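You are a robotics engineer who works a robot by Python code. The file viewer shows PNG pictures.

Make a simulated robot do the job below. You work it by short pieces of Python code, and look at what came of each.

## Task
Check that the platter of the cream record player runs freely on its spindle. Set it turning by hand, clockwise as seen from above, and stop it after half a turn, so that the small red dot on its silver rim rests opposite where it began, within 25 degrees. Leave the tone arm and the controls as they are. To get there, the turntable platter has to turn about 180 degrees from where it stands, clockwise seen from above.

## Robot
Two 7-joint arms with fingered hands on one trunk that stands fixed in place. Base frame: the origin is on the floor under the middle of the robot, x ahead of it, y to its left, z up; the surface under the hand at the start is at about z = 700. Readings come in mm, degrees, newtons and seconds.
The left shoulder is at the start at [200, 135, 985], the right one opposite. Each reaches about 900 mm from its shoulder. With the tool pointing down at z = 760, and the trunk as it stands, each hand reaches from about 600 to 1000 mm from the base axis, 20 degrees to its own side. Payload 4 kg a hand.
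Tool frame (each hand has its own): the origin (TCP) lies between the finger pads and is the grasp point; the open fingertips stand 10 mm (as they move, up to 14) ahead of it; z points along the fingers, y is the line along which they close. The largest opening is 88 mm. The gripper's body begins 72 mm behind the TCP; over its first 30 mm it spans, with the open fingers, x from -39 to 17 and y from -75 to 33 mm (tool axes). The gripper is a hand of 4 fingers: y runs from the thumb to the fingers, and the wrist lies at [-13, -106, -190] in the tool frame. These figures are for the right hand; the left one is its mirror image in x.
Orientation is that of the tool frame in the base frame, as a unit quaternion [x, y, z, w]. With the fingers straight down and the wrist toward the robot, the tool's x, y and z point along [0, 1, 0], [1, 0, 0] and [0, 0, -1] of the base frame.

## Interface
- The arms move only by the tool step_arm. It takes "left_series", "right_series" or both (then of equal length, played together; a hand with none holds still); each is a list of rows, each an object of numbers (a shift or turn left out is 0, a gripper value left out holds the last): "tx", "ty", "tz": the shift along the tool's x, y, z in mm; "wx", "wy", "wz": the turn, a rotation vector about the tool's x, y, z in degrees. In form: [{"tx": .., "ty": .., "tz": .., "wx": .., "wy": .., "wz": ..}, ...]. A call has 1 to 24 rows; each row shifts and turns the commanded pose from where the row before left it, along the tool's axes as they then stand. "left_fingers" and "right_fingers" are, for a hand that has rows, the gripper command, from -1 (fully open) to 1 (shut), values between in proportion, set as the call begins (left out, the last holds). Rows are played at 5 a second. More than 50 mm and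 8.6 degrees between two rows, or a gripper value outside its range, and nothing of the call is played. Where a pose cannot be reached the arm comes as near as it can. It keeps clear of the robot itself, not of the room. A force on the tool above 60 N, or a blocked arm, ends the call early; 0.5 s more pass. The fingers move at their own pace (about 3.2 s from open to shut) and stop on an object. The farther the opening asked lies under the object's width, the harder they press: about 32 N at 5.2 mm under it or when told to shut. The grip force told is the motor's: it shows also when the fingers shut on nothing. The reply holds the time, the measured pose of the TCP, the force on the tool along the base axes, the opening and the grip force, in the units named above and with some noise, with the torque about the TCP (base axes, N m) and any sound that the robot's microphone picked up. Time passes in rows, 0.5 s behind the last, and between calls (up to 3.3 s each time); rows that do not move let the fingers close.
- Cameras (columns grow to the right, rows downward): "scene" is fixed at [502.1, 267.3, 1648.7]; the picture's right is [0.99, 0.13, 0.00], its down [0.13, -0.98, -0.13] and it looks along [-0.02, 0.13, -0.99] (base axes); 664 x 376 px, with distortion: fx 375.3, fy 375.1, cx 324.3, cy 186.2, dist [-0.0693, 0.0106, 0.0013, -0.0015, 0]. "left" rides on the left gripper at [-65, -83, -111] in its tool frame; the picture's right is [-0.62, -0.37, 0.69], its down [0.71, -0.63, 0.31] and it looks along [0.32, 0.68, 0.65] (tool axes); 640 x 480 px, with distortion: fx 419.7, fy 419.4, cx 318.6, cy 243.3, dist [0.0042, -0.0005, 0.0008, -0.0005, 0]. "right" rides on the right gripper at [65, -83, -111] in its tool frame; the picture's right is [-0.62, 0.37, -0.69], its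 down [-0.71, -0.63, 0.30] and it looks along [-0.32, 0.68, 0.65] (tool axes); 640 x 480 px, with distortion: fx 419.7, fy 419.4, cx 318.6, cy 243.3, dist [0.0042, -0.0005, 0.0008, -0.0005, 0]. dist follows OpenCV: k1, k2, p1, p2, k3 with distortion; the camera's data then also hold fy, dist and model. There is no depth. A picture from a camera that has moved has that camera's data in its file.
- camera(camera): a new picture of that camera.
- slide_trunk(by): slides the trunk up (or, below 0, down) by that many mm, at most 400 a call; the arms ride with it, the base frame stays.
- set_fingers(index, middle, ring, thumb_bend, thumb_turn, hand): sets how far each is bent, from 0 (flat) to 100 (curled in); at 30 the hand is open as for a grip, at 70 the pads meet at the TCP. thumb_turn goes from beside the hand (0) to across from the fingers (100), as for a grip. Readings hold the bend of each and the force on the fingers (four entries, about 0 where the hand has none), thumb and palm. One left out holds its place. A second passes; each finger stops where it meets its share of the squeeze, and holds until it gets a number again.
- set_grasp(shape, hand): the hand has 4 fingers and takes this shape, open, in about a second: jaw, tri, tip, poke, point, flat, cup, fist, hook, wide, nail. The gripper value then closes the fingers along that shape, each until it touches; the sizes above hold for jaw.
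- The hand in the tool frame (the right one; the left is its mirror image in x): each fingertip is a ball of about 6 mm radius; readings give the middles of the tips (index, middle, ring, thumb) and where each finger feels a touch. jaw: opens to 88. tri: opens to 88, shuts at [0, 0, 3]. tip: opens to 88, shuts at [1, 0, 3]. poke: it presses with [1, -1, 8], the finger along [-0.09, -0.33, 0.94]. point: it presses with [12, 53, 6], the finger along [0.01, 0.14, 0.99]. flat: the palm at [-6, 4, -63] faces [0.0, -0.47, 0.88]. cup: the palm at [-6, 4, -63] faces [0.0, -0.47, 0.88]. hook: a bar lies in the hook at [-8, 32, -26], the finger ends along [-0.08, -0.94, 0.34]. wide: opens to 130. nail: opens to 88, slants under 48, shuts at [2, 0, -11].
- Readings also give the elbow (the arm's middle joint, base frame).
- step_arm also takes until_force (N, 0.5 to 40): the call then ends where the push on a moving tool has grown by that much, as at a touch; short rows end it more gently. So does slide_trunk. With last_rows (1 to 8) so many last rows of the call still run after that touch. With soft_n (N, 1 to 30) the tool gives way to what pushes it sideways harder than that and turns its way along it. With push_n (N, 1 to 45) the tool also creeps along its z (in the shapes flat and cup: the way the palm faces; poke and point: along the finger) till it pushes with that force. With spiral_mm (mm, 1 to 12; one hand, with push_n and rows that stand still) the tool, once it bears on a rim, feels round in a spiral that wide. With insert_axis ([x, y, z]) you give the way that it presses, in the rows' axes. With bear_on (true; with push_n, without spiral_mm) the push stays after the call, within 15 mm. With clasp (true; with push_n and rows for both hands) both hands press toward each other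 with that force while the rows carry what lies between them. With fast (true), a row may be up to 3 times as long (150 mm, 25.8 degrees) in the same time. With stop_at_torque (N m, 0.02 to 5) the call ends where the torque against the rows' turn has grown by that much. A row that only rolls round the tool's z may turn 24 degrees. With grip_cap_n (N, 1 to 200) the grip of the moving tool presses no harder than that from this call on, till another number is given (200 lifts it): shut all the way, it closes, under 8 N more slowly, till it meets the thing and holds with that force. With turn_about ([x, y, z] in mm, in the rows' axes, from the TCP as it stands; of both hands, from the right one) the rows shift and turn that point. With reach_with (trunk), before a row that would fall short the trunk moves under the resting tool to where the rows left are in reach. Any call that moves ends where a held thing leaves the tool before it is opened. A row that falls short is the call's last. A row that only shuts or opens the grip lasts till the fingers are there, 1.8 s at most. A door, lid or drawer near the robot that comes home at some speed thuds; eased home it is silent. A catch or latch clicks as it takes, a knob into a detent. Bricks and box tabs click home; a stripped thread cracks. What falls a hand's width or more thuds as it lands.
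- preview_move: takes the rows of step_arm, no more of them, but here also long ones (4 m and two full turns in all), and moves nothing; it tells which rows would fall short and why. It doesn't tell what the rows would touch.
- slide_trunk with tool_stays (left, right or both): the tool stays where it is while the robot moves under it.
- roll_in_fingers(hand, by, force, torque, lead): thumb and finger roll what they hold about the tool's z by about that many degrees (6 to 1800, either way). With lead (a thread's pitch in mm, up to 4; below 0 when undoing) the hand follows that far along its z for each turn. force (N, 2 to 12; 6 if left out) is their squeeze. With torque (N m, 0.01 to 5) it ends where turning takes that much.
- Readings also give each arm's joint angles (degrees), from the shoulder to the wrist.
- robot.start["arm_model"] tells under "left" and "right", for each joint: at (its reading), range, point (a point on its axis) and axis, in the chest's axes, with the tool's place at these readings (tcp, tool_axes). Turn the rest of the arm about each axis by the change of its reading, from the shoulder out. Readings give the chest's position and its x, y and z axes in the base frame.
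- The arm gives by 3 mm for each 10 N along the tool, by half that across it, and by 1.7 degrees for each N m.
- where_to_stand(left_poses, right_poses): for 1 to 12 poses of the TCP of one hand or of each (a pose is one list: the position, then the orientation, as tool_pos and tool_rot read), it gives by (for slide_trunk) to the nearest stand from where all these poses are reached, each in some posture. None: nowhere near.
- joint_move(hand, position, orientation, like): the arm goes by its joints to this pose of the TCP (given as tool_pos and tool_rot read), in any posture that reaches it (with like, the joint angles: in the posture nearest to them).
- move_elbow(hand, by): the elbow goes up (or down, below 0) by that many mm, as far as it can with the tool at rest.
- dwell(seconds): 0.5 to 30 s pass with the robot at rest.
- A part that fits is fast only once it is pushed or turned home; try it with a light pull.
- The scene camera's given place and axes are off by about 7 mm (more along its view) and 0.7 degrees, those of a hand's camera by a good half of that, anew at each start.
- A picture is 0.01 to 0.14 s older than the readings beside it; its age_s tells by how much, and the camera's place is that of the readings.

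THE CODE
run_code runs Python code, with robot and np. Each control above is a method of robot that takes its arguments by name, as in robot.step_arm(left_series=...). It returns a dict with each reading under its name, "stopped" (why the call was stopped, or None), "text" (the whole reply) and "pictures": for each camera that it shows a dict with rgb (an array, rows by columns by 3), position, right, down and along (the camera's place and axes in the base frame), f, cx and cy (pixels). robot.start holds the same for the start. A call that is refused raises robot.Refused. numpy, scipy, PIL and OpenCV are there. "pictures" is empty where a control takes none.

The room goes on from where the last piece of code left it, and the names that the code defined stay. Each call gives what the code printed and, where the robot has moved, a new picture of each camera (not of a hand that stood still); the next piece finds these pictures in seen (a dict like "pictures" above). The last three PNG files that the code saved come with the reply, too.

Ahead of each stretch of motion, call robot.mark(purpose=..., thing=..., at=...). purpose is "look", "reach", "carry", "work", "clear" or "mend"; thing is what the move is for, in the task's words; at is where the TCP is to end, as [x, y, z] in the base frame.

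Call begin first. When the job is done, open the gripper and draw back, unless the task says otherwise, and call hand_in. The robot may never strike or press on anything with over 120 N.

Request:
begin()

```text
The code runs in /workdir/runs/start0.
clock: 0.0
left_tool_pos: [337.4, 487.9, 996.5]
left_tool_rot: [0.707, 0.707, 0.0, -0.001]
left_force: [-0.3, -0.6, 0.4]
left_torque: [-0.01, 0.0, -0.02]
left_finger_gap: 87.5
left_gripper_force: 0.1
left_shape: jaw
left_bend: [30.0, 30.0, 30.0, 30.0, 97.0]
left_finger forces: [0.1, 0.0, 0.0, 0.0, 0.0, 0.0]
left_fingertips: [[-4.8, 48.7, 1.8], [9.3, 49.9, 2.8], [22.8, 50.1, 0.5], [0.1, -49.9, 0.9]]
left_joint angles: [91.8, 7.3, 7.0, 117.1, 42.7, 60.0, -108.4]
left_elbow: [199.6, 216.3, 1338.5]
right_tool_pos: [626.6, 121.4, 983.4]
right_tool_rot: [0.707, 0.707, 0.0, 0.0]
right_force: [-1.0, -0.3, -0.3]
right_torque: [-0.01, 0.02, 0.01]
right_finger_gap: 87.7
right_gripper_force: 0.1
right_shape: jaw
right_bend: [30.0, 30.0, 30.0, 30.0, 97.0]
right_finger forces: [0.0, 0.0, 0.0, 0.0, 0.0, 0.0]
right_fingertips: [[4.9, 49.5, 2.7], [-9.1, 50.1, 3.6], [-23.3, 50.2, -0.1], [-0.3, -49.6, 0.7]]
right_joint angles: [-25.1, 13.6, 14.1, 111.7, -49.0, 34.0, 74.5]
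right_elbow: [303.9, -77.3, 1327.9]
trunk travel left (down, up): [-440.0, 330.0]
chest position: [200.5, -0.1, 984.9]
chest axes: [[1.0, 0.0, -0.0011], [0.0, 1.0, -0.0004], [0.0011, 0.0004, 1.0]]
at 0 s; pictures: scene, right, left
```

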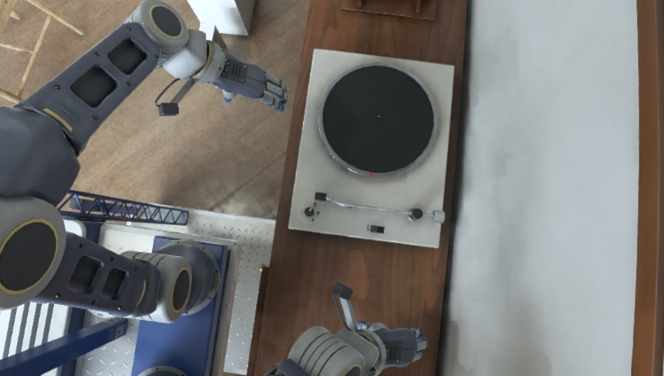

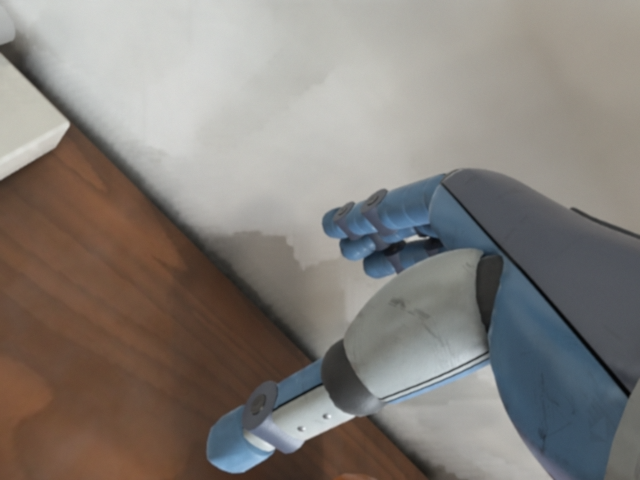

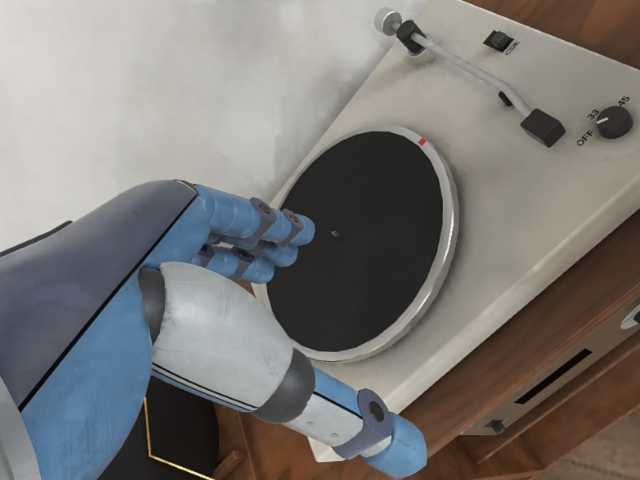

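```python
import cv2, json
from PIL import Image
st=robot.start
print(st.keys())
P=st['pictures']
for k,v in P.items():
    print(k,{a:(b if a!='rgb' else b.shape) for a,b in v.items()})
Image.fromarray(P['scene']['rgb'][30:270,270:480]).resize((1050,1200),Image.BICUBIC).save('s.png')
Image.fromarray(P['left']['rgb'][100:400,230:490]).resize((1040,1200),Image.BICUBIC).save('l.png')
print(st['arm_model'])
```

```text
dict_keys(['stopped', 'text', 'clock', 'left_tool_pos', 'left_tool_rot', 'left_force', 'left_torque', 'left_finger_gap', 'left_gripper_force', 'left_shape', 'left_bend', 'left_finger forces', 'left_fingertips', 'left_joint angles', 'left_elbow', 'right_tool_pos', 'right_tool_rot', 'right_force', 'right_torque', 'right_finger_gap', 'right_gripper_force', 'right_shape', 'right_bend', 'right_finger forces', 'right_fingertips', 'right_joint angles', 'right_elbow', 'trunk travel left (down, up)', 'chest position', 'chest axes', 'pictures', 'arm_model'])
scene {'position': array([ 502.1,  267.3, 1648.7]), 'right': array([0.9912, 0.1325, 0.    ]), 'down': array([ 0.1313, -0.9824, -0.1326]), 'along': array([-0.0176,  0.1314, -0.9912]), 'f': 375.3, 'cx': 324.3, 'cy': 186.2, 'fy': 375.1, 'dist': array([-0.0693,  0.0106,  0.0013, -0.0015,  0.    ]), 'model': 'radial', 'age_s': 0.097, 'rgb': (376, 664, 3)}
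right {'position': array([ 543.8,  187.8, 1095.4]), 'right': array([ 0.3687, -0.6185,  0.6939]), 'down': array([-0.6299, -0.7153, -0.3028]), 'along': array([ 0.6836, -0.3253, -0.6533]), 'f': 419.7, 'cx': 318.6, 'cy': 243.3, 'fy': 419.4, 'dist': array([ 0.0042, -0.0005,  0.0008, -0.0005,  0.    ]), 'model': 'radial', 'age_s': 0.021, 'rgb': (480, 640, 3)}
left {'position': array([ 254. ,  423.9, 1107.8]), 'right': array([-0.3689, -0.6195, -0.6929]), 'down': array([-0.631 ,  0.7143, -0.3027]), 'along': array([ 0.6825,  0.3255, -0.6545]), 'f': 419.7, 'cx': 318.6, 'cy': 243.3, 'fy': 419.4, 'dist': array([ 0.0042, -0.0005,  0.0008, -0.0005,  0.    ]), 'model': 'radial', 'age_s': 0.033, 'rgb': (480, 640, 3)}
{'left': {'at': [91.82, 7.26, 7.04, 117.15, 42.69, 59.97, -108.41], 'range': [[-124.0, 124.0], [-84.0, 118.0], [-147.0, 147.0], [2.0, 147.0], [-164.0, 164.0], [-115.0, 115.0], [-172.0, 172.0]], 'point': [[-0.9, 134.6, -149.4], [-1.1, 134.6, 0.6], [-1.6, 148.2, 107.8], [0.5, 216.5, 353.5], [10.4, 321.4, 326.4], [28.5, 500.0, 203.8], [70.7, 500.0, 148.0]], 'axis': [[-0.0011, -0.0004, 1.0], [-0.9995, -0.0318, -0.0011], [0.0051, -0.1259, -0.992], [-0.9958, 0.0899, -0.0165], [-0.0835, -0.8217, 0.5638], [-0.7572, -0.3155, -0.572], [-0.6027, -0.0003, 0.798]], 'slides': [False, False, False, False, False, False, False], 'tcp': [134.6, 487.4, 14.1], 'tool_axes': [[0.0001, 1.0, 0.0004], [1.0, -0.0001, 0.0011], [0.0011, 0.0004, -1.0]]}, 'right': {'at': [-25.14, 13.6, 14.07, 111.72, -49.02, 34.05, 74.53], 'range': [[-124.0, 124.0], [-84.0, 118.0], [-147.0, 147.0], [2.0, 147.0], [-164.0, 164.0], [-115.0, 115.0], [-172.0, 172.0]], 'point': [[-0.9, -135.4, -149.6], [-1.1, -135.4, 0.4], [21.8, -124.7, 105.6], [103.0, -76.6, 342.4], [183.9, -9.5, 314.4], [318.4, 107.8, 190.3], [360.6, 107.9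, 134.5]], 'axis': [[0.0011, 0.0004, -1.0], [-0.4249, 0.9052, -0.0001], [0.2118, 0.0995, 0.9722], [-0.6261, 0.7777, 0.0568], [0.6188, 0.5398, -0.5708], [-0.7688, 0.2668, -0.5812], [0.6031, 0.0002, -0.7977]], 'slides': [False, False, False, False, False, False, False], 'tcp': [424.6, 120.5, 0.7], 'tool_axes': [[-0.0001, 1.0, 0.0002], [1.0, 0.0001, 0.0016], [0.0016, 0.0002, -1.0]]}}
at 0 s; pictures: s.png, l.png
```

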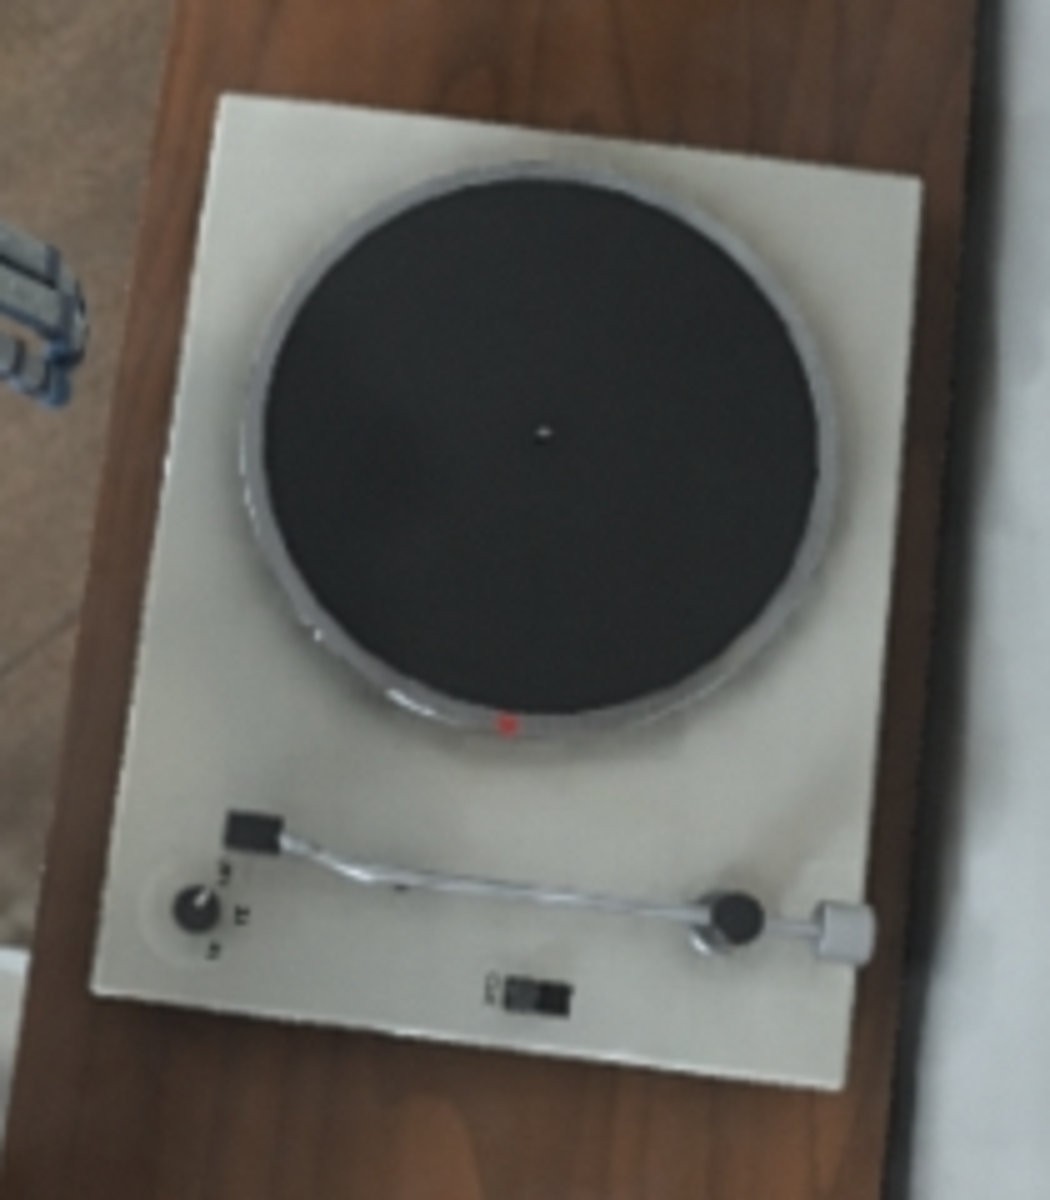

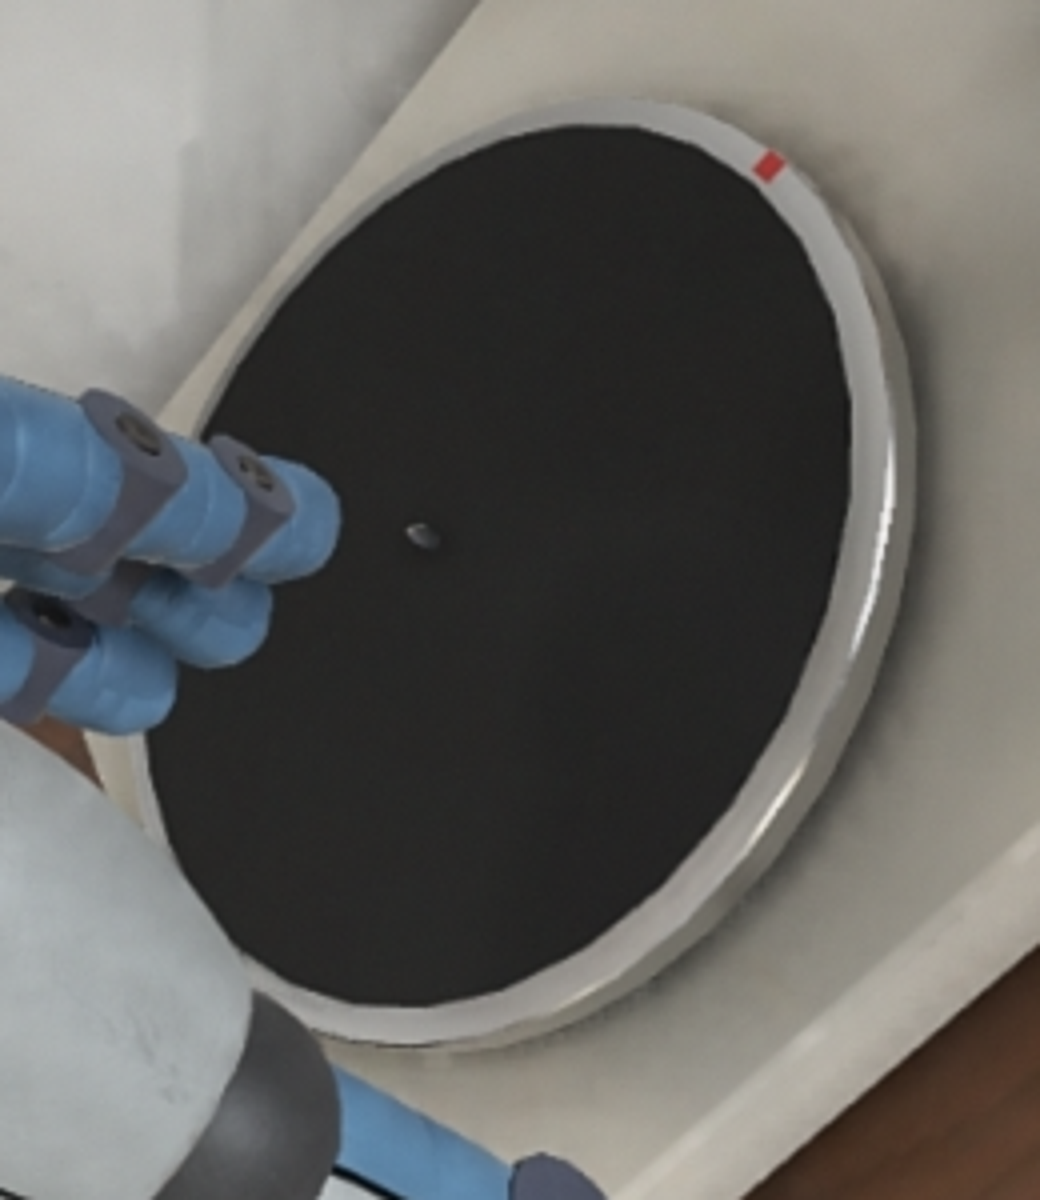

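```python
from scipy.spatial.transform import Rotation as Rot
from scipy.optimize import least_squares
def K(c): return np.array([[c['f'],0,c['cx']],[0,c['fy'],c['cy']],[0,0,1]])
def ray(c,uv):
    n=cv2.undistortPoints(np.array([[uv]],float),K(c),np.array(c['dist'],float))[0,0]
    d=n[0]*np.array(c['right'])+n[1]*np.array(c['down'])+np.array(c['along'])
    return np.array(c['position'],float),d/np.linalg.norm(d)
def onz(c,uv,z):
    o,d=ray(c,uv); return o+d*(z-o[2])/d[2]
def proj(c,p):
    M=np.array([c['right'],c['down'],c['along']])
    q=(np.atleast_2d(p)-c['position'])@M.T
    return cv2.projectPoints(q.astype(float),np.zeros(3),np.zeros(3),K(c),np.array(c['dist'],float))[0][:,0]
def tri(*obs):
    A=np.zeros((3,3));b=np.zeros(3);rs=[]
    for c,uv in obs:
        o,d=ray(c,uv);M=np.eye(3)-np.outer(d,d);A+=M;b+=M@o;rs.append((o,M))
    p=np.linalg.solve(A,b)
    return p.round(1),[round(float(np.linalg.norm(M@(p-o))),1) for o,M in rs]
S=P['scene'];L=P['left']
fs=lambda x,y:(270+(x+.5)/5-.5,30+(y+.5)/5-.5)
fl=lambda x,y:(230+(x+.5)/4-.5,100+(y+.5)/4-.5)
print('spindle',tri((S,fs(543,432)),(L,fl(418,532))))
print('dot',tri((S,fs(508,725)),(L,fl(768,166))))
print('knob',tri((S,fs(197,908)),(L,(615,121))))
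print('pivot',tri((S,fs(738,918)),(L,(407,30))))
print('weight',tri((S,fs(845,932)),(L,(387,21))))
print('head',tri((S,fs(253,832)),(L,(543,124))))
print('corner FL',tri((S,fs(222,95)),(L,(316,461))))
print('corner BR',tri((S,fs(842,1088)),(P['right'],(69,123))))
sp=[(543,180),(263,440),(820,450),(540,714),(345,246),(738,250),(345,640),(742,642)]
lp=[(600,125),(690,145),(800,240),(850,400),(835,590),(780,735),(665,888),(505,988),(410,1006),(245,955),(150,770),(210,430),(300,280),(440,170)]
for nm,c,pts,f in(('S',S,sp,fs),('L',L,lp,fl)):
  for z in (780,790,800,810,820):
    X=np.array([onz(c,f(*p),z)[:2] for p in pts])
    r=least_squares(lambda a:np.linalg.norm(X-a[:2],axis=1)-a[2],[600,500,140])
    print(nm,z,r.x.round(1),np.std(r.fun).round(2))
```

```text
spindle (array([593.4, 567.5, 775.3]), [2.8, 2.8])
dot (array([593.3, 425.1, 766.8]), [1.6, 1.6])
knob (array([457. , 319.3, 756.5]), [2.3, 2.3])
pivot (array([705.1, 344.5, 793.7]), [2.7, 2.7])
weight (array([756.2, 345.3, 790. ]), [2.3, 2.3])
head (array([479.7, 355.3, 790.6]), [2.2, 2.2])
corner FL (array([413.2, 736.6, 748.2]), [1.0, 1.0])
corner BR (array([777. , 277. , 741.9]), [0.1, 0.1])
S 780 [593.2 565.2 135.7] 1.72
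S 790 [592.1 561.8 134.1] 1.7
S 800 [591.1 558.4 132.6] 1.68
S 810 [590.  554.9 131. ] 1.66
S 820 [589.  551.5 129.5] 1.64
L 780 [578.9 559.4 130.2] 0.91
L 790 [569.  555.2 126.2] 0.88
L 800 [559.1 551.1 122.2] 0.85
L 810 [549.2 547.  118.3] 0.82
L 820 [539.3 542.8 114.3] 0.8
at 0 s; pictures: none, as the robot has not moved
```

```python
C=np.array([593.,567.]); ZT=767.; RAD=105.
R0=np.array([[0,1,0],[1,0,0],[0,0,-1.]]).T
fdir=np.array([0.09,-0.33,0.94]);fdir/=np.linalg.norm(fdir)
def orient(yaw,frac=1.0):
    d=R0@fdir; ax=np.cross(d,[0,0,-1.]); ang=np.arcsin(np.linalg.norm(ax))
    return Rot.from_euler('z',yaw,degrees=True).as_matrix()@Rot.from_rotvec(ax/np.linalg.norm(ax)*ang*frac).as_matrix()@R0
def rows_from(p,R,poses):
    out=[]
    for q,Q in poses:
        t=R.T@(q-p); w=Rot.from_matrix(R.T@Q).as_rotvec(degrees=True)
        out.append(dict(zip(('tx','ty','tz','wx','wy','wz'),map(float,np.r_[t,w])))); p,R=q,Q
    return out
def pose(r): return np.array(r['left_tool_pos'],float),Rot.from_quat(r['left_tool_rot']).as_matrix()
def arc(a,z,rad=RAD): return np.r_[C+rad*np.array([np.cos(np.radians(a)),np.sin(np.radians(a))]),z]
p0,Rs=pose(st)
for yaw in (0,20,40):
    Q=orient(yaw)
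    off=Q@np.array([-1,-1,8.])
    poses=[(arc(295,ZT+30)-off,Q)]+[(arc(a,ZT)-off,Q) for a in np.linspace(295,115,13)]+[(arc(115,ZT+60)-off,Q)]
    r=robot.preview_move(left_series=rows_from(p0,Rs,poses))
    print(yaw,r['text'])
    print(' wrist',(Q@[13,-106,-190]).round(),'cam',(Q@[-65,-83,-111]).round())
```

```text
0 every row is in reach
left fingertips at the last pose, as now bent (base frame): [[592.0, 659.0, 851.0], [594.0, 673.0, 850.0], [593.0, 687.0, 851.0], [499.0, 663.0, 819.0]]
 wrist [-163.   28.  142.] cam [-116.  -56.   83.]
20 every row is in reach
left fingertips at the last pose, as now bent (base frame): [[591.0, 675.0, 851.0], [587.0, 688.0, 850.0], [582.0, 701.0, 851.0], [501.0, 646.0, 819.0]]
 wrist [-162.  -29.  142.] cam [-90. -92.  83.]
40 every row is in reach
left fingertips at the last pose, as now bent (base frame): [[583.0, 689.0, 851.0], [576.0, 701.0, 850.0], [566.0, 711.0, 851.0], [509.0, 631.0, 819.0]]
 wrist [-143.  -83.  142.] cam [ -53. -117.   83.]
at 0 s; pictures: scene
```

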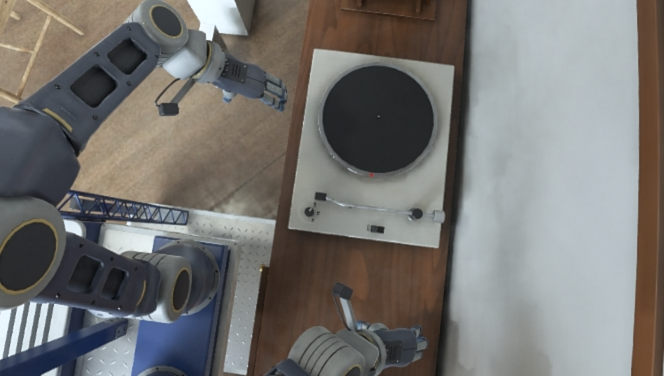

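```python
from scipy.spatial.transform import Slerp
Q=orient(10,0.8); off=Q@np.array([-1,-1,8.])
A0=295.
tgt=arc(A0,ZT+25)-off
robot.mark(purpose="reach",thing="turntable platter",at=(arc(A0,ZT)-off).tolist())
r=robot.set_grasp(shape="poke",hand="left")
print(r['text'])
p0,Rs=pose(r)
n=13
sl=Slerp([0,1],Rot.from_matrix([Rs,Q]))
c1=np.r_[tgt[:2],tgt[2]+130]
poses=[]
for i in range(1,n+1):
    u=i/n; s=0.35*u+0.65*(3*u*u-2*u**3)
    poses.append(((1-s)**2*p0+2*s*(1-s)*c1+s*s*tgt, sl(min(1,s*1.2)).as_matrix()))
rows=rows_from(p0,Rs,poses)
print([round(np.linalg.norm([w['tx'],w['ty'],w['tz']])) for w in rows])
r=robot.step_arm(left_series=rows)
print(tgt,r['text'])
```

```text
clock: 1.6
left_tool_pos: [337.5, 488.2, 996.7]
left_tool_rot: [0.707, 0.707, -0.001, 0.0]
left_force: [0.0, -0.5, 0.3]
left_torque: [0.0, 0.0, 0.01]
left_finger_gap: 0.0
left_gripper_force: 0.0
left_shape: poke
left_bend: [68.0, 91.0, 92.0, 100.0, 93.0]
left_finger forces: [0.0, 0.0, 0.0, 0.0, 0.1, 0.0]
left_fingertips: [[-0.7, 5.4, 4.3], [7.0, -3.3, -37.5], [22.2, -6.4, -43.0], [-10.2, 1.6, -33.0]]
left_joint angles: [91.8, 7.3, 7.0, 117.0, 42.6, 60.0, -108.3]
left_elbow: [199.6, 216.3, 1338.5]
right_tool_pos: [626.7, 121.7, 983.4]
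right_tool_rot: [0.707, 0.707, -0.002, 0.0]
right_force: [-0.3, 0.6, -0.4]
right_torque: [0.04, 0.02, 0.06]
right_finger_gap: 87.8
right_gripper_force: 0.1
right_shape: jaw
right_bend: [30.0, 30.0, 30.0, 30.0, 97.0]
right_finger forces: [0.1, 0.1, 0.0, 0.0, 0.0, 0.0]
right_fingertips: [[4.9, 49.5, 2.7], [-9.1, 50.1, 3.6], [-23.3, 50.2, -0.1], [-0.3, -49.6, 0.7]]
right_joint angles: [-25.1, 13.7, 14.1, 111.6, -48.9, 34.1, 74.4]
right_elbow: [305.2, -75.1, 1325.4]
trunk travel left (down, up): [-440.0, 330.0]
chest position: [200.5, -0.1, 984.9]
chest axes: [[1.0, 0.0, -0.0011], [0.0, 1.0, -0.0004], [0.0011, 0.0004, 1.0]]
[23, 33, 40, 43, 43, 40, 36, 32, 27, 23, 19, 15, 10]
[635.96364885 473.20055098 799.88358484] clock: 5.2
left_tool_pos: [633.6, 472.6, 802.5]
left_tool_rot: [0.637, 0.758, 0.081, 0.113]
left_force: [-0.1, 0.4, 0.0]
left_torque: [0.02, 0.01, -0.02]
left_finger_gap: 0.0
left_gripper_force: 0.0
left_shape: poke
left_bend: [71.0, 93.0, 95.0, 100.0, 100.0]
left_finger forces: [0.1, 0.0, 0.0, 0.0, 0.0, 0.0]
left_fingertips: [[-2.0, -0.9, 1.9], [7.9, -2.9, -38.5], [21.3, -6.0, -46.6], [-5.7, -4.1, -34.6]]
left_joint angles: [68.8, 44.2, 23.6, 113.3, 117.9, 25.0, -158.3]
left_elbow: [314.8, 387.8, 1219.3]
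right_tool_pos: [626.6, 121.8, 983.5]
right_tool_rot: [0.707, 0.707, -0.002, 0.0]
right_force: [-0.4, 0.1, -0.1]
right_torque: [-0.02, 0.04, 0.01]
right_finger_gap: 87.8
right_gripper_force: 0.0
right_shape: jaw
right_bend: [30.0, 30.0, 30.0, 30.0, 97.0]
right_finger forces: [0.0, 0.0, 0.0, 0.0, 0.0, 0.0]
right_fingertips: [[4.9, 49.5, 2.7], [-9.1, 50.1, 3.6], [-23.3, 50.2, -0.1], [-0.3, -49.6, 0.7]]
right_joint angles: [-25.1, 13.6, 14.1, 111.6, -48.9, 34.2, 74.4]
right_elbow: [303.9, -73.0, 1327.0]
left joints allow a turn about the tool's z of: [180.0, -70.0]
trunk travel left (down, up): [-440.0, 330.0]
chest position: [200.7, 0.0, 984.7]
chest axes: [[1.0, 0.0, -0.0013], [0.0, 1.0, -0.0005], [0.0013, 0.0005, 1.0]]
at 5 s; pictures: scene, left
```

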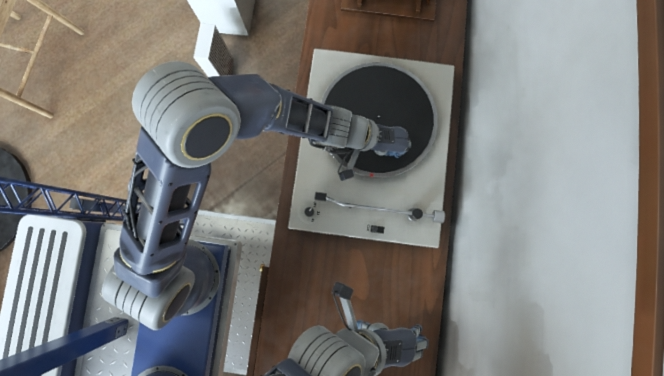

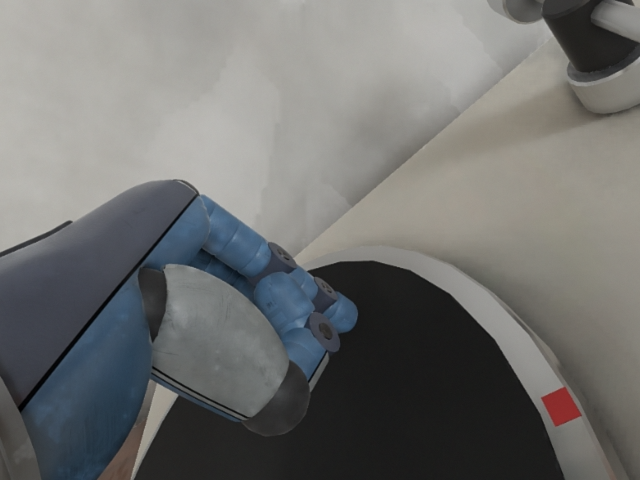

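```python
L2=seen['left']
def reddot(c,box=None):
    im=c['rgb'].astype(int)
    m=((im[...,0]-im[...,1]>55)&(im[...,0]-im[...,2]>55)&(abs(im[...,1]-im[...,2])<18)).astype(np.uint8)
    n,lab,stt,cen=cv2.connectedComponentsWithStats(m)
    return [(tuple(cen[i].round(1)),int(stt[i,4])) for i in 1+np.argsort(-stt[1:,4])[:3]]
print(reddot(L2),reddot(L),reddot(S))
d2=reddot(L2)[0][0]; d1=reddot(L)[0][0]
print(tri((L2,d2),(L,d1)),tri((L2,d2),(S,fs(508,725))),tri((L2,d2),(L,d1),(S,fs(508,725))))
from scipy.ndimage import map_coordinates
def edge(c,z,angs,Cc=C):
    g=cv2.GaussianBlur(c['rgb'].astype(np.float32).mean(2),(0,0),0.6); out=[]
    for a in angs:
        rr=np.arange(120,152,0.25)
        X=np.c_[Cc[0]+rr*np.cos(np.radians(a)),Cc[1]+rr*np.sin(np.radians(a)),np.full(len(rr),z)]
        uv=proj(c,X); v=map_coordinates(g,[uv[:,1],uv[:,0]],order=1,cval=-1)
        if (v<0).any() or v[:10].max()>50: continue
        i=np.argmax(v>75)
        if i>0: out.append(tuple(uv[i]))
    return out
e2=edge(L2,767,range(255,350,4)); e1=edge(L,767,list(range(135,360,5))); es=edge(S,767,range(0,360,5))
for z in (755,760,765,770,775):
  for nm,c,pts in(('S',S,es),('L',L,e1),('L2',L2,e2)):
    X=np.array([onz(c,p,z)[:2] for p in pts])
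    f=least_squares(lambda a:np.linalg.norm(X-a[:2],axis=1)-a[2],[600,560,140],loss='soft_l1')
    print(nm,z,len(pts),f.x.round(1),np.std(f.fun).round(2))
# joint path along the arc
AM=st['arm_model']['left']
def fk(q):
    T=np.eye(4)
    for i in range(7):
        Rm=Rot.from_rotvec(np.array(AM['axis'][i])*np.radians(q[i]-AM['at'][i])).as_matrix()
        pt=np.array(AM['point'][i]);Ti=np.eye(4);Ti[:3,:3]=Rm;Ti[:3,3]=pt-Rm@pt;T=T@Ti
    return (T@np.r_[AM['tcp'],1])[:3]+st['chest position']
print(fk(r['left_joint angles']))
p1,R1=pose(r)
poses=[(arc(a,ZT)-off,Q) for a in np.linspace(295,115,13)]
print(robot.preview_move(left_series=rows_from(p1,R1,poses))['text'])
```

```text
[((np.float64(560.5), np.float64(406.3)), 877)] [((np.float64(421.9), np.float64(141.1)), 32)] [((np.float64(371.2), np.float64(174.4)), 5)]
(array([592.3, 424.4, 767.8]), [1.3, 1.3]) (array([593.7, 426.4, 766.3]), [0.4, 0.4]) (array([593.2, 425.3, 766.9]), [0.6, 2.0, 1.4])
S 755 72 [595.  573.  138.5] 0.46
L 755 45 [605.  570.2 140.3] 0.23
L2 755 15 [599.1 592.  156.5] 0.25
S 760 72 [594.5 571.3 137.8] 0.46
L 760 45 [600.1 568.1 138.4] 0.22
L2 760 15 [596.8 584.8 150.7] 0.24
S 765 72 [594.  569.6 137. ] 0.46
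L 765 45 [595.1 566.  136.4] 0.22
L2 765 15 [594.5 577.6 145. ] 0.23
S 770 72 [593.5 567.9 136.2] 0.45
L 770 45 [590.1 564.  134.4] 0.22
L2 770 15 [592.1 570.4 139.2] 0.22
S 775 72 [593.  566.2 135.4] 0.45
L 775 45 [585.1 561.9 132.4] 0.21
L2 775 15 [589.8 563.3 133.5] 0.21
[633.16345975 472.00079074 804.85923   ]
every row is in reach
left fingertips at the last pose, as now bent (base frame): [[548.0, 662.0, 771.0], [533.0, 672.0, 809.0], [526.0, 685.0, 814.0], [537.0, 660.0, 806.0]]
at 5 s; pictures: scene
```

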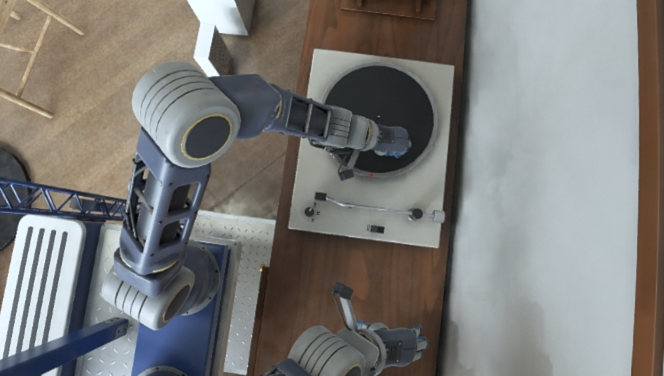

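```python
C=np.array([591.7,566.])
def brief(r):
    print({k:r[k] for k in ('stopped','clock','left_tool_pos','left_force','left_finger forces','left_fingertips','left_joint angles')})
    print([l for l in r['text'].split('\n') if not l.startswith(('left_','right_','chest','trunk','clock'))])
p1,R1=pose(r)
dz=np.cumsum([5,5,4,3,2]+[1.0]*14)
robot.mark(purpose="reach",thing="turntable platter",at=[p1[0],p1[1],779.])
r=robot.step_arm(left_series=rows_from(p1,R1,[(p1-[0,0,d],R1) for d in dz]),until_force=2.0)
brief(r)
```

```text
{'stopped': "stopped in row 6 (left hand): the force on the tool changed by as much as was asked; the commanded pose now lies on the row's line, as far along as the tool got", 'clock': 6.9, 'left_tool_pos': [634.7, 472.8, 784.9], 'left_force': [0.2, -0.4, 1.7], 'left_finger forces': [1.7, 0.1, 0.0, 0.0, 0.1, 0.1], 'left_fingertips': [[-2.9, 1.2, 3.1], [7.9, -2.9, -38.5], [21.3, -6.0, -46.6], [-5.7, -4.1, -34.6]], 'left_joint angles': [64.4, 45.4, 17.9, 113.0, 119.2, 28.8, -158.3]}
["left joints allow a turn about the tool's z of: [180.0, -60.0]", "stopped in row 6 (left hand): the force on the tool changed by as much as was asked; the commanded pose now lies on the row's line, as far along as the tool got"]
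at 7 s; pictures: scene, left
```

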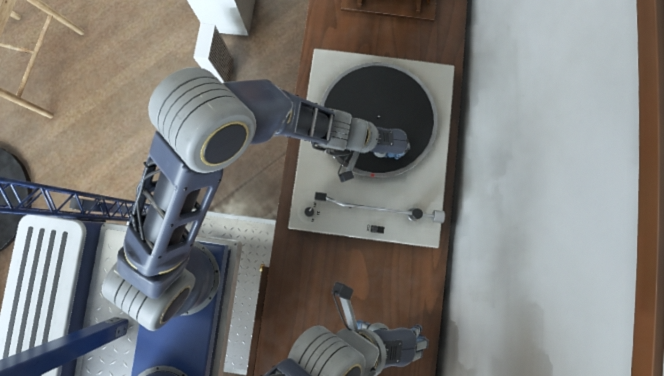

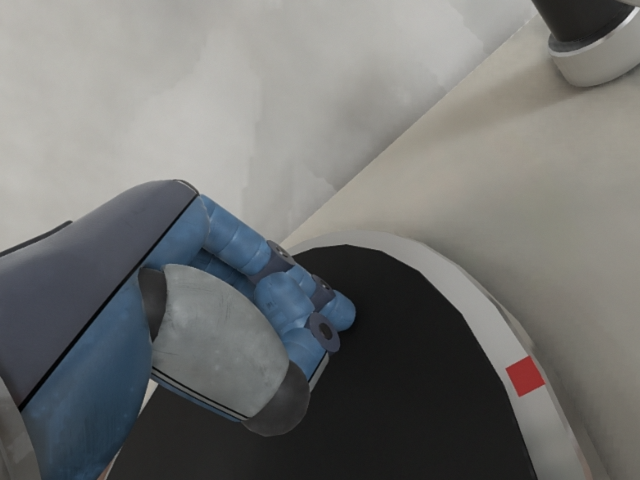

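```python
p1,R1=pose(r)
tipoff=R1@np.array(r['left_fingertips'][0]); tip=p1+tipoff
rad=np.linalg.norm(tip[:2]-C); a0=np.degrees(np.arctan2(*(tip[:2]-C)[::-1]))%360
print(tip,rad,a0,'dot',onz(seen['left'],reddot(seen['left'])[0][0],768))
w=np.minimum(1,np.minimum(np.arange(24)+.6,23.6-np.arange(24))/5); s=np.cumsum(w)/w.sum()
poses=[(arc(a0-180*u,tip[2],rad)-tipoff,R1) for u in s]
robot.mark(purpose="work",thing="turntable platter",at=poses[-1][0].tolist())
r=robot.step_arm(left_series=rows_from(p1,R1,poses),push_n=3.5)
brief(r); print(poses[-1][0])
for k,c in r['pictures'].items():
    for uv,n_ in reddot(c):
        X=onz(c,uv,768); print(k,uv,n_,X.round(1),np.linalg.norm(X[:2]-C).round(1),np.degrees(np.arctan2(*(X[:2]-C)[::-1])).round(1))
```

```text
[637.16671616 470.08282694 782.4520862 ] 106.14766302456799 295.3619156488924 dot [594.4948824  425.69218443 768.        ]
{'stopped': None, 'clock': 12.1, 'left_tool_pos': [543.0, 665.2, 784.6], 'left_force': [-0.2, 0.5, 2.4], 'left_finger forces': [2.7, 0.0, 0.0, 0.0, 0.1, 0.1], 'left_fingertips': [[-2.0, -1.5, 1.4], [7.9, -2.9, -38.5], [21.3, -6.0, -46.6], [-5.7, -4.1, -34.6]], 'left_joint angles': [72.1, 56.3, 2.5, 82.1, 76.9, 45.6, -119.5]}
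["left joints allow a turn about the tool's z of: [70.0, -190.0]"]
[543.76656768 664.63434611 784.9       ]
at 12 s; pictures: scene, left
```

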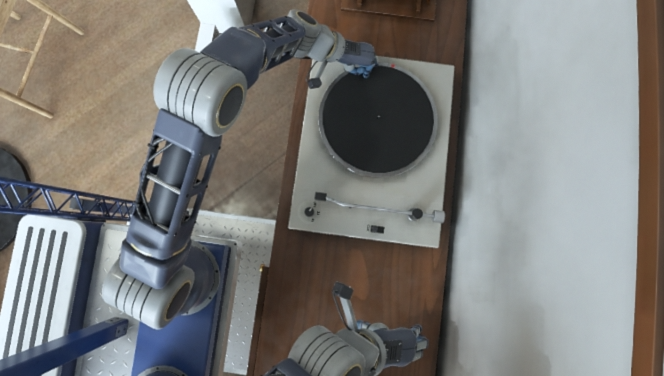

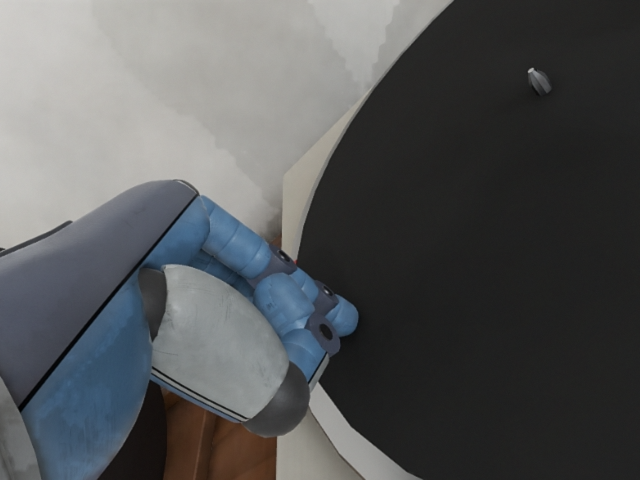

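```python
def dotang(c):
    im=c['rgb'].astype(np.float32); red=im[...,0]-im[...,1:].mean(2)
    Cs=np.array([593.8,569.]); an=np.arange(0,360,0.5); v=0
    for rr in (140,142,144):
        uv=proj(c,np.c_[Cs[0]+rr*np.cos(np.radians(an)),Cs[1]+rr*np.sin(np.radians(an)),np.full(len(an),767.)])
        v=v+map_coordinates(red,[uv[:,1],uv[:,0]],order=1)/3
    return an[v.argmax()],v.max()
print(dotang(S),dotang(seen['scene']))
c=robot.camera(camera='scene')['pictures']['scene'];print(dotang(c))
Image.fromarray(c['rgb'][30:270,270:480]).resize((1050,1200),Image.BICUBIC).save('s.png')
```

```text
(np.float64(270.0), np.float32(62.304146)) (np.float64(81.5), np.float32(51.38566))
(np.float64(81.5), np.float32(51.785175))
at 12 s; pictures: s.png
```

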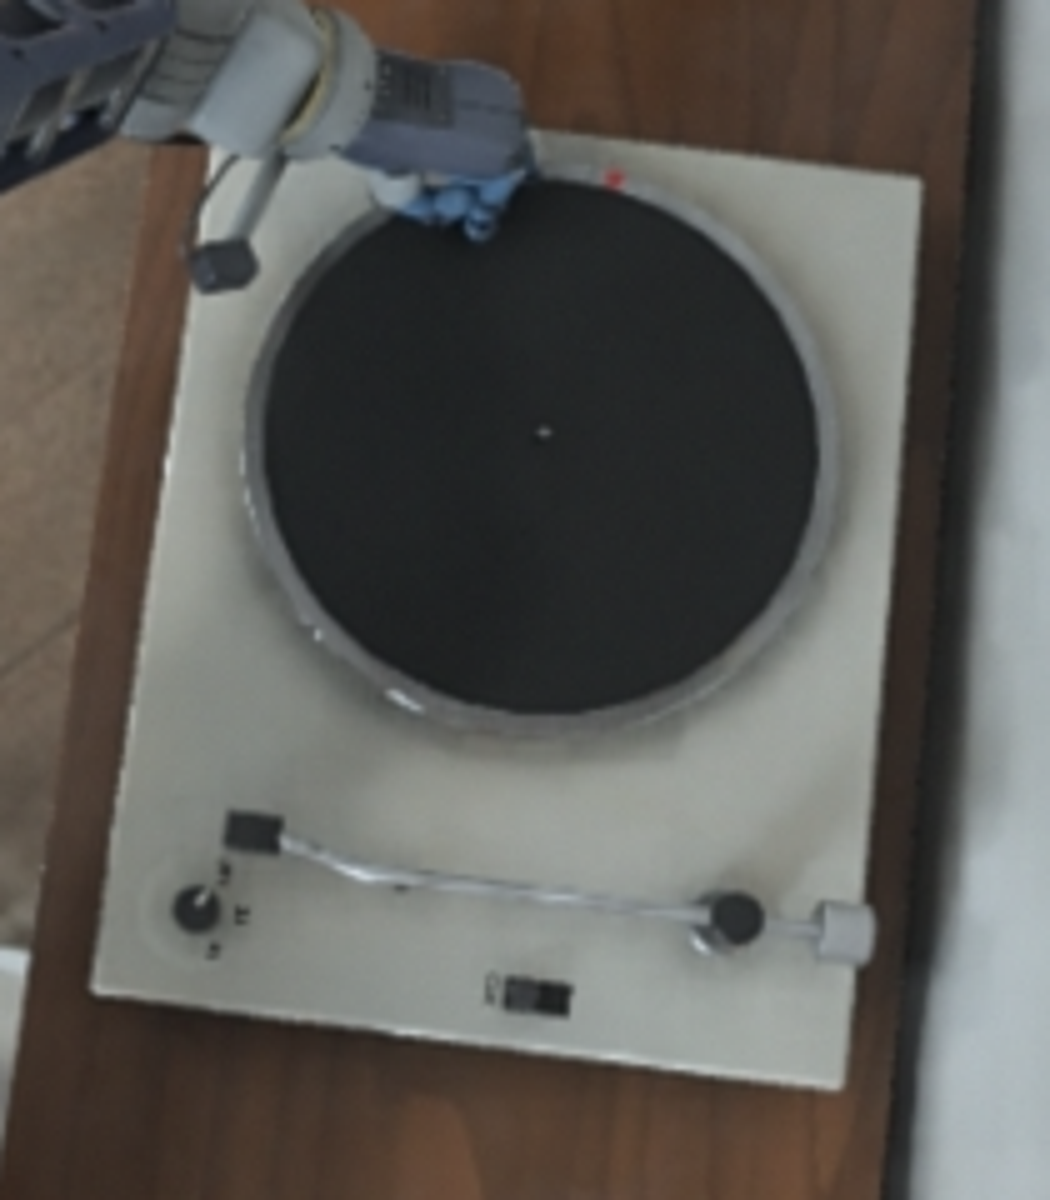

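```python
p1,R1=pose(r)
poses=[(p1+[0,0,d],R1) for d in np.cumsum([0.6,0.8,1.2,2.5,6,12])]
a=poses[-1][0]; e=np.array([400.,560.,950.]); c1=np.r_[a[:2],930.]
for i in range(1,10):
    u=i/9; s_=0.55*u+0.45*(3*u*u-2*u**3)
    poses.append(((1-s_)**2*a+2*s_*(1-s_)*c1+s_*s_*e,R1))
robot.mark(purpose="clear",thing="turntable platter",at=e.tolist())
r=robot.step_arm(left_series=rows_from(p1,R1,poses))
brief(r); print(dotang(r['pictures']['scene']))
r=robot.set_grasp(shape="jaw",hand="left"); brief(r)
c=robot.camera(camera='scene')['pictures']['scene'];print(dotang(c))
Image.fromarray(np.hstack([S['rgb'][30:270,270:480],c['rgb'][30:270,270:480]])).resize((1680,960),Image.BICUBIC).save('s.png')
```

```text
{'stopped': None, 'clock': 15.6, 'left_tool_pos': [401.7, 560.3, 948.5], 'left_force': [0.3, 0.0, 0.6], 'left_finger forces': [0.0, 0.0, 0.0, 0.1, 0.1, 0.1], 'left_fingertips': [[-2.0, 0.9, 3.6], [7.9, -2.9, -38.5], [21.3, -6.0, -46.6], [-5.7, -4.1, -34.6]], 'left_joint angles': [81.7, 22.6, -2.8, 112.4, 69.2, 57.7, -119.7]}
["left joints allow a turn about the tool's z of: [160.0, -60.0]"]
Traceback (most recent call last):
  File "code9", line 10, in <module>
    brief(r); print(dotang(r['pictures']['scene']))
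                           ~~~~~~~~~~~~~^^^^^^^^^
KeyError: 'scene'
at 16 s; pictures: scene, left
```

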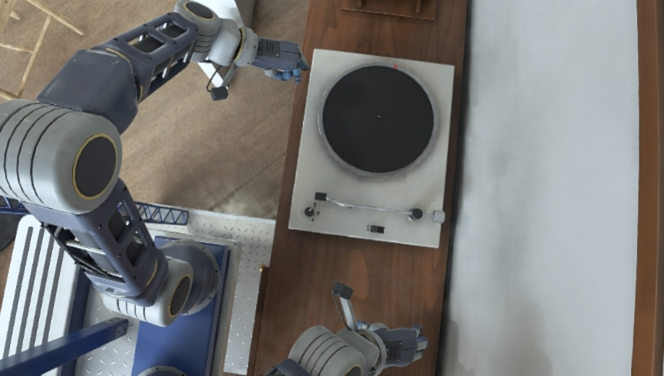

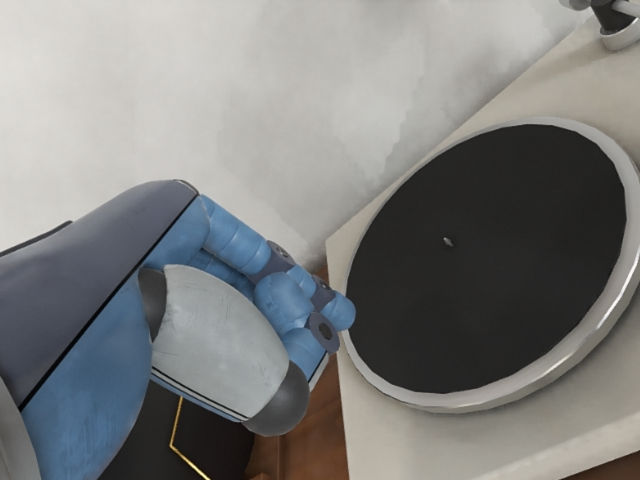

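```python
print(dotang(seen['scene']))
for i in range(3):
    x=robot.camera(camera='scene');print(x.get('clock'),dotang(x['pictures']['scene']))
```

```text
(np.float64(78.5), np.float32(56.698006))
None (np.float64(78.5), np.float32(56.607475))
None (np.float64(78.5), np.float32(55.71477))
None (np.float64(78.5), np.float32(55.074104))
at 16 s; pictures: none, as the robot has not moved
```

```python
robot.mark(purpose="clear",thing="turntable platter",at=r['left_tool_pos'])
r=robot.set_grasp(shape="jaw",hand="left"); brief(r); print(r['left_finger_gap'])
c=robot.camera(camera='scene')['pictures']['scene'];print(dotang(c))
Image.fromarray(np.hstack([S['rgb'][30:270,270:480],c['rgb'][30:270,270:480]])).resize((1680,960),Image.BICUBIC).save('s.png')
```

```text
{'stopped': None, 'clock': 16.5, 'left_tool_pos': [401.9, 560.8, 948.2], 'left_force': [-1.1, -0.2, -0.4], 'left_finger forces': [0.0, 0.1, 0.0, 0.1, 0.0, 0.0], 'left_fingertips': [[-3.7, 43.6, 3.9], [9.0, 45.5, 4.6], [23.1, 42.0, 2.7], [-0.6, -46.3, 3.2]], 'left_joint angles': [81.6, 22.7, -2.8, 112.2, 69.1, 57.7, -119.5]}
[]
79.7
(np.float64(78.5), np.float32(55.500713))
at 17 s; pictures: scene, left, s.png
```

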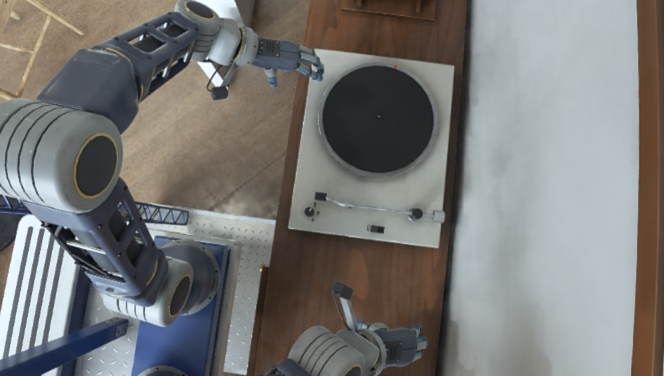

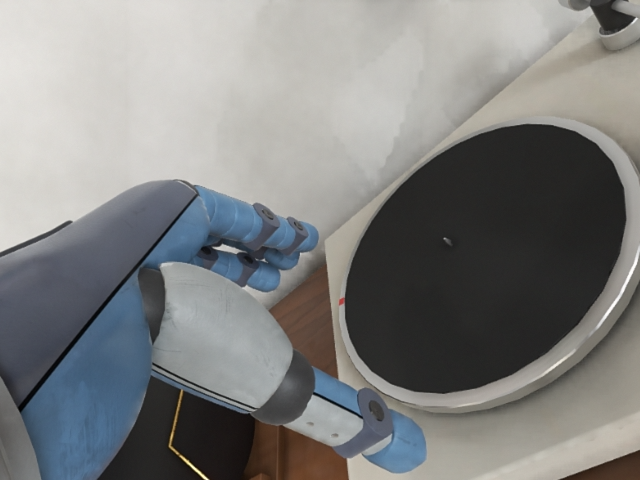

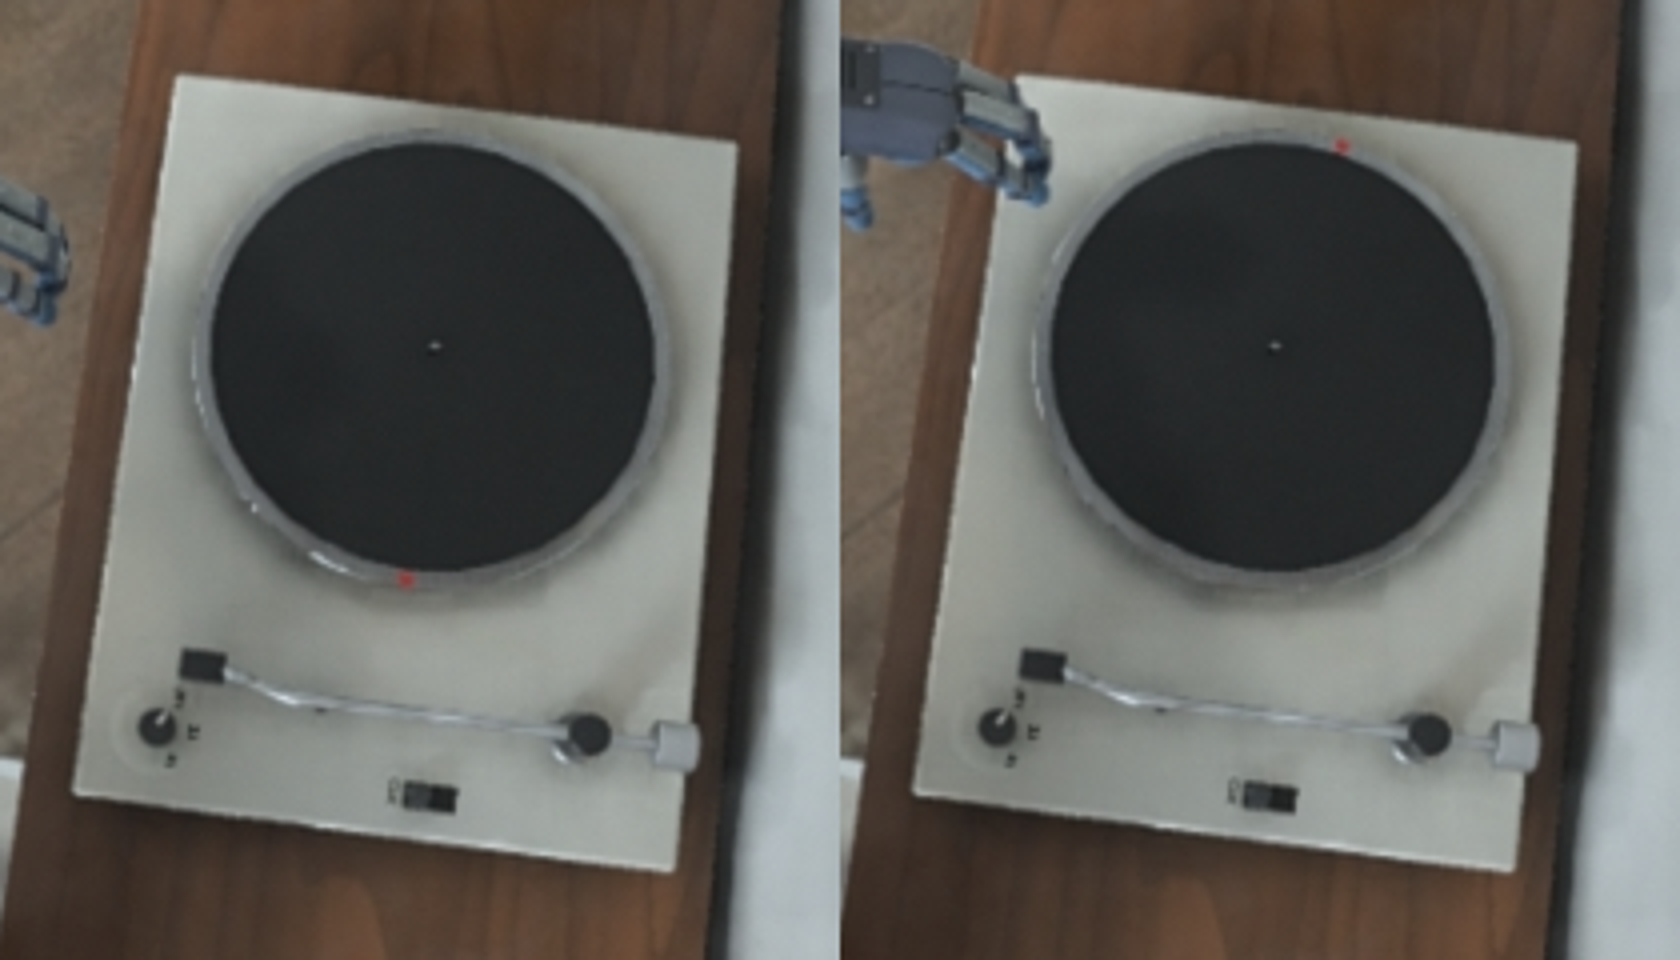

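Request:
hand_in()

```text
Handed in.
```

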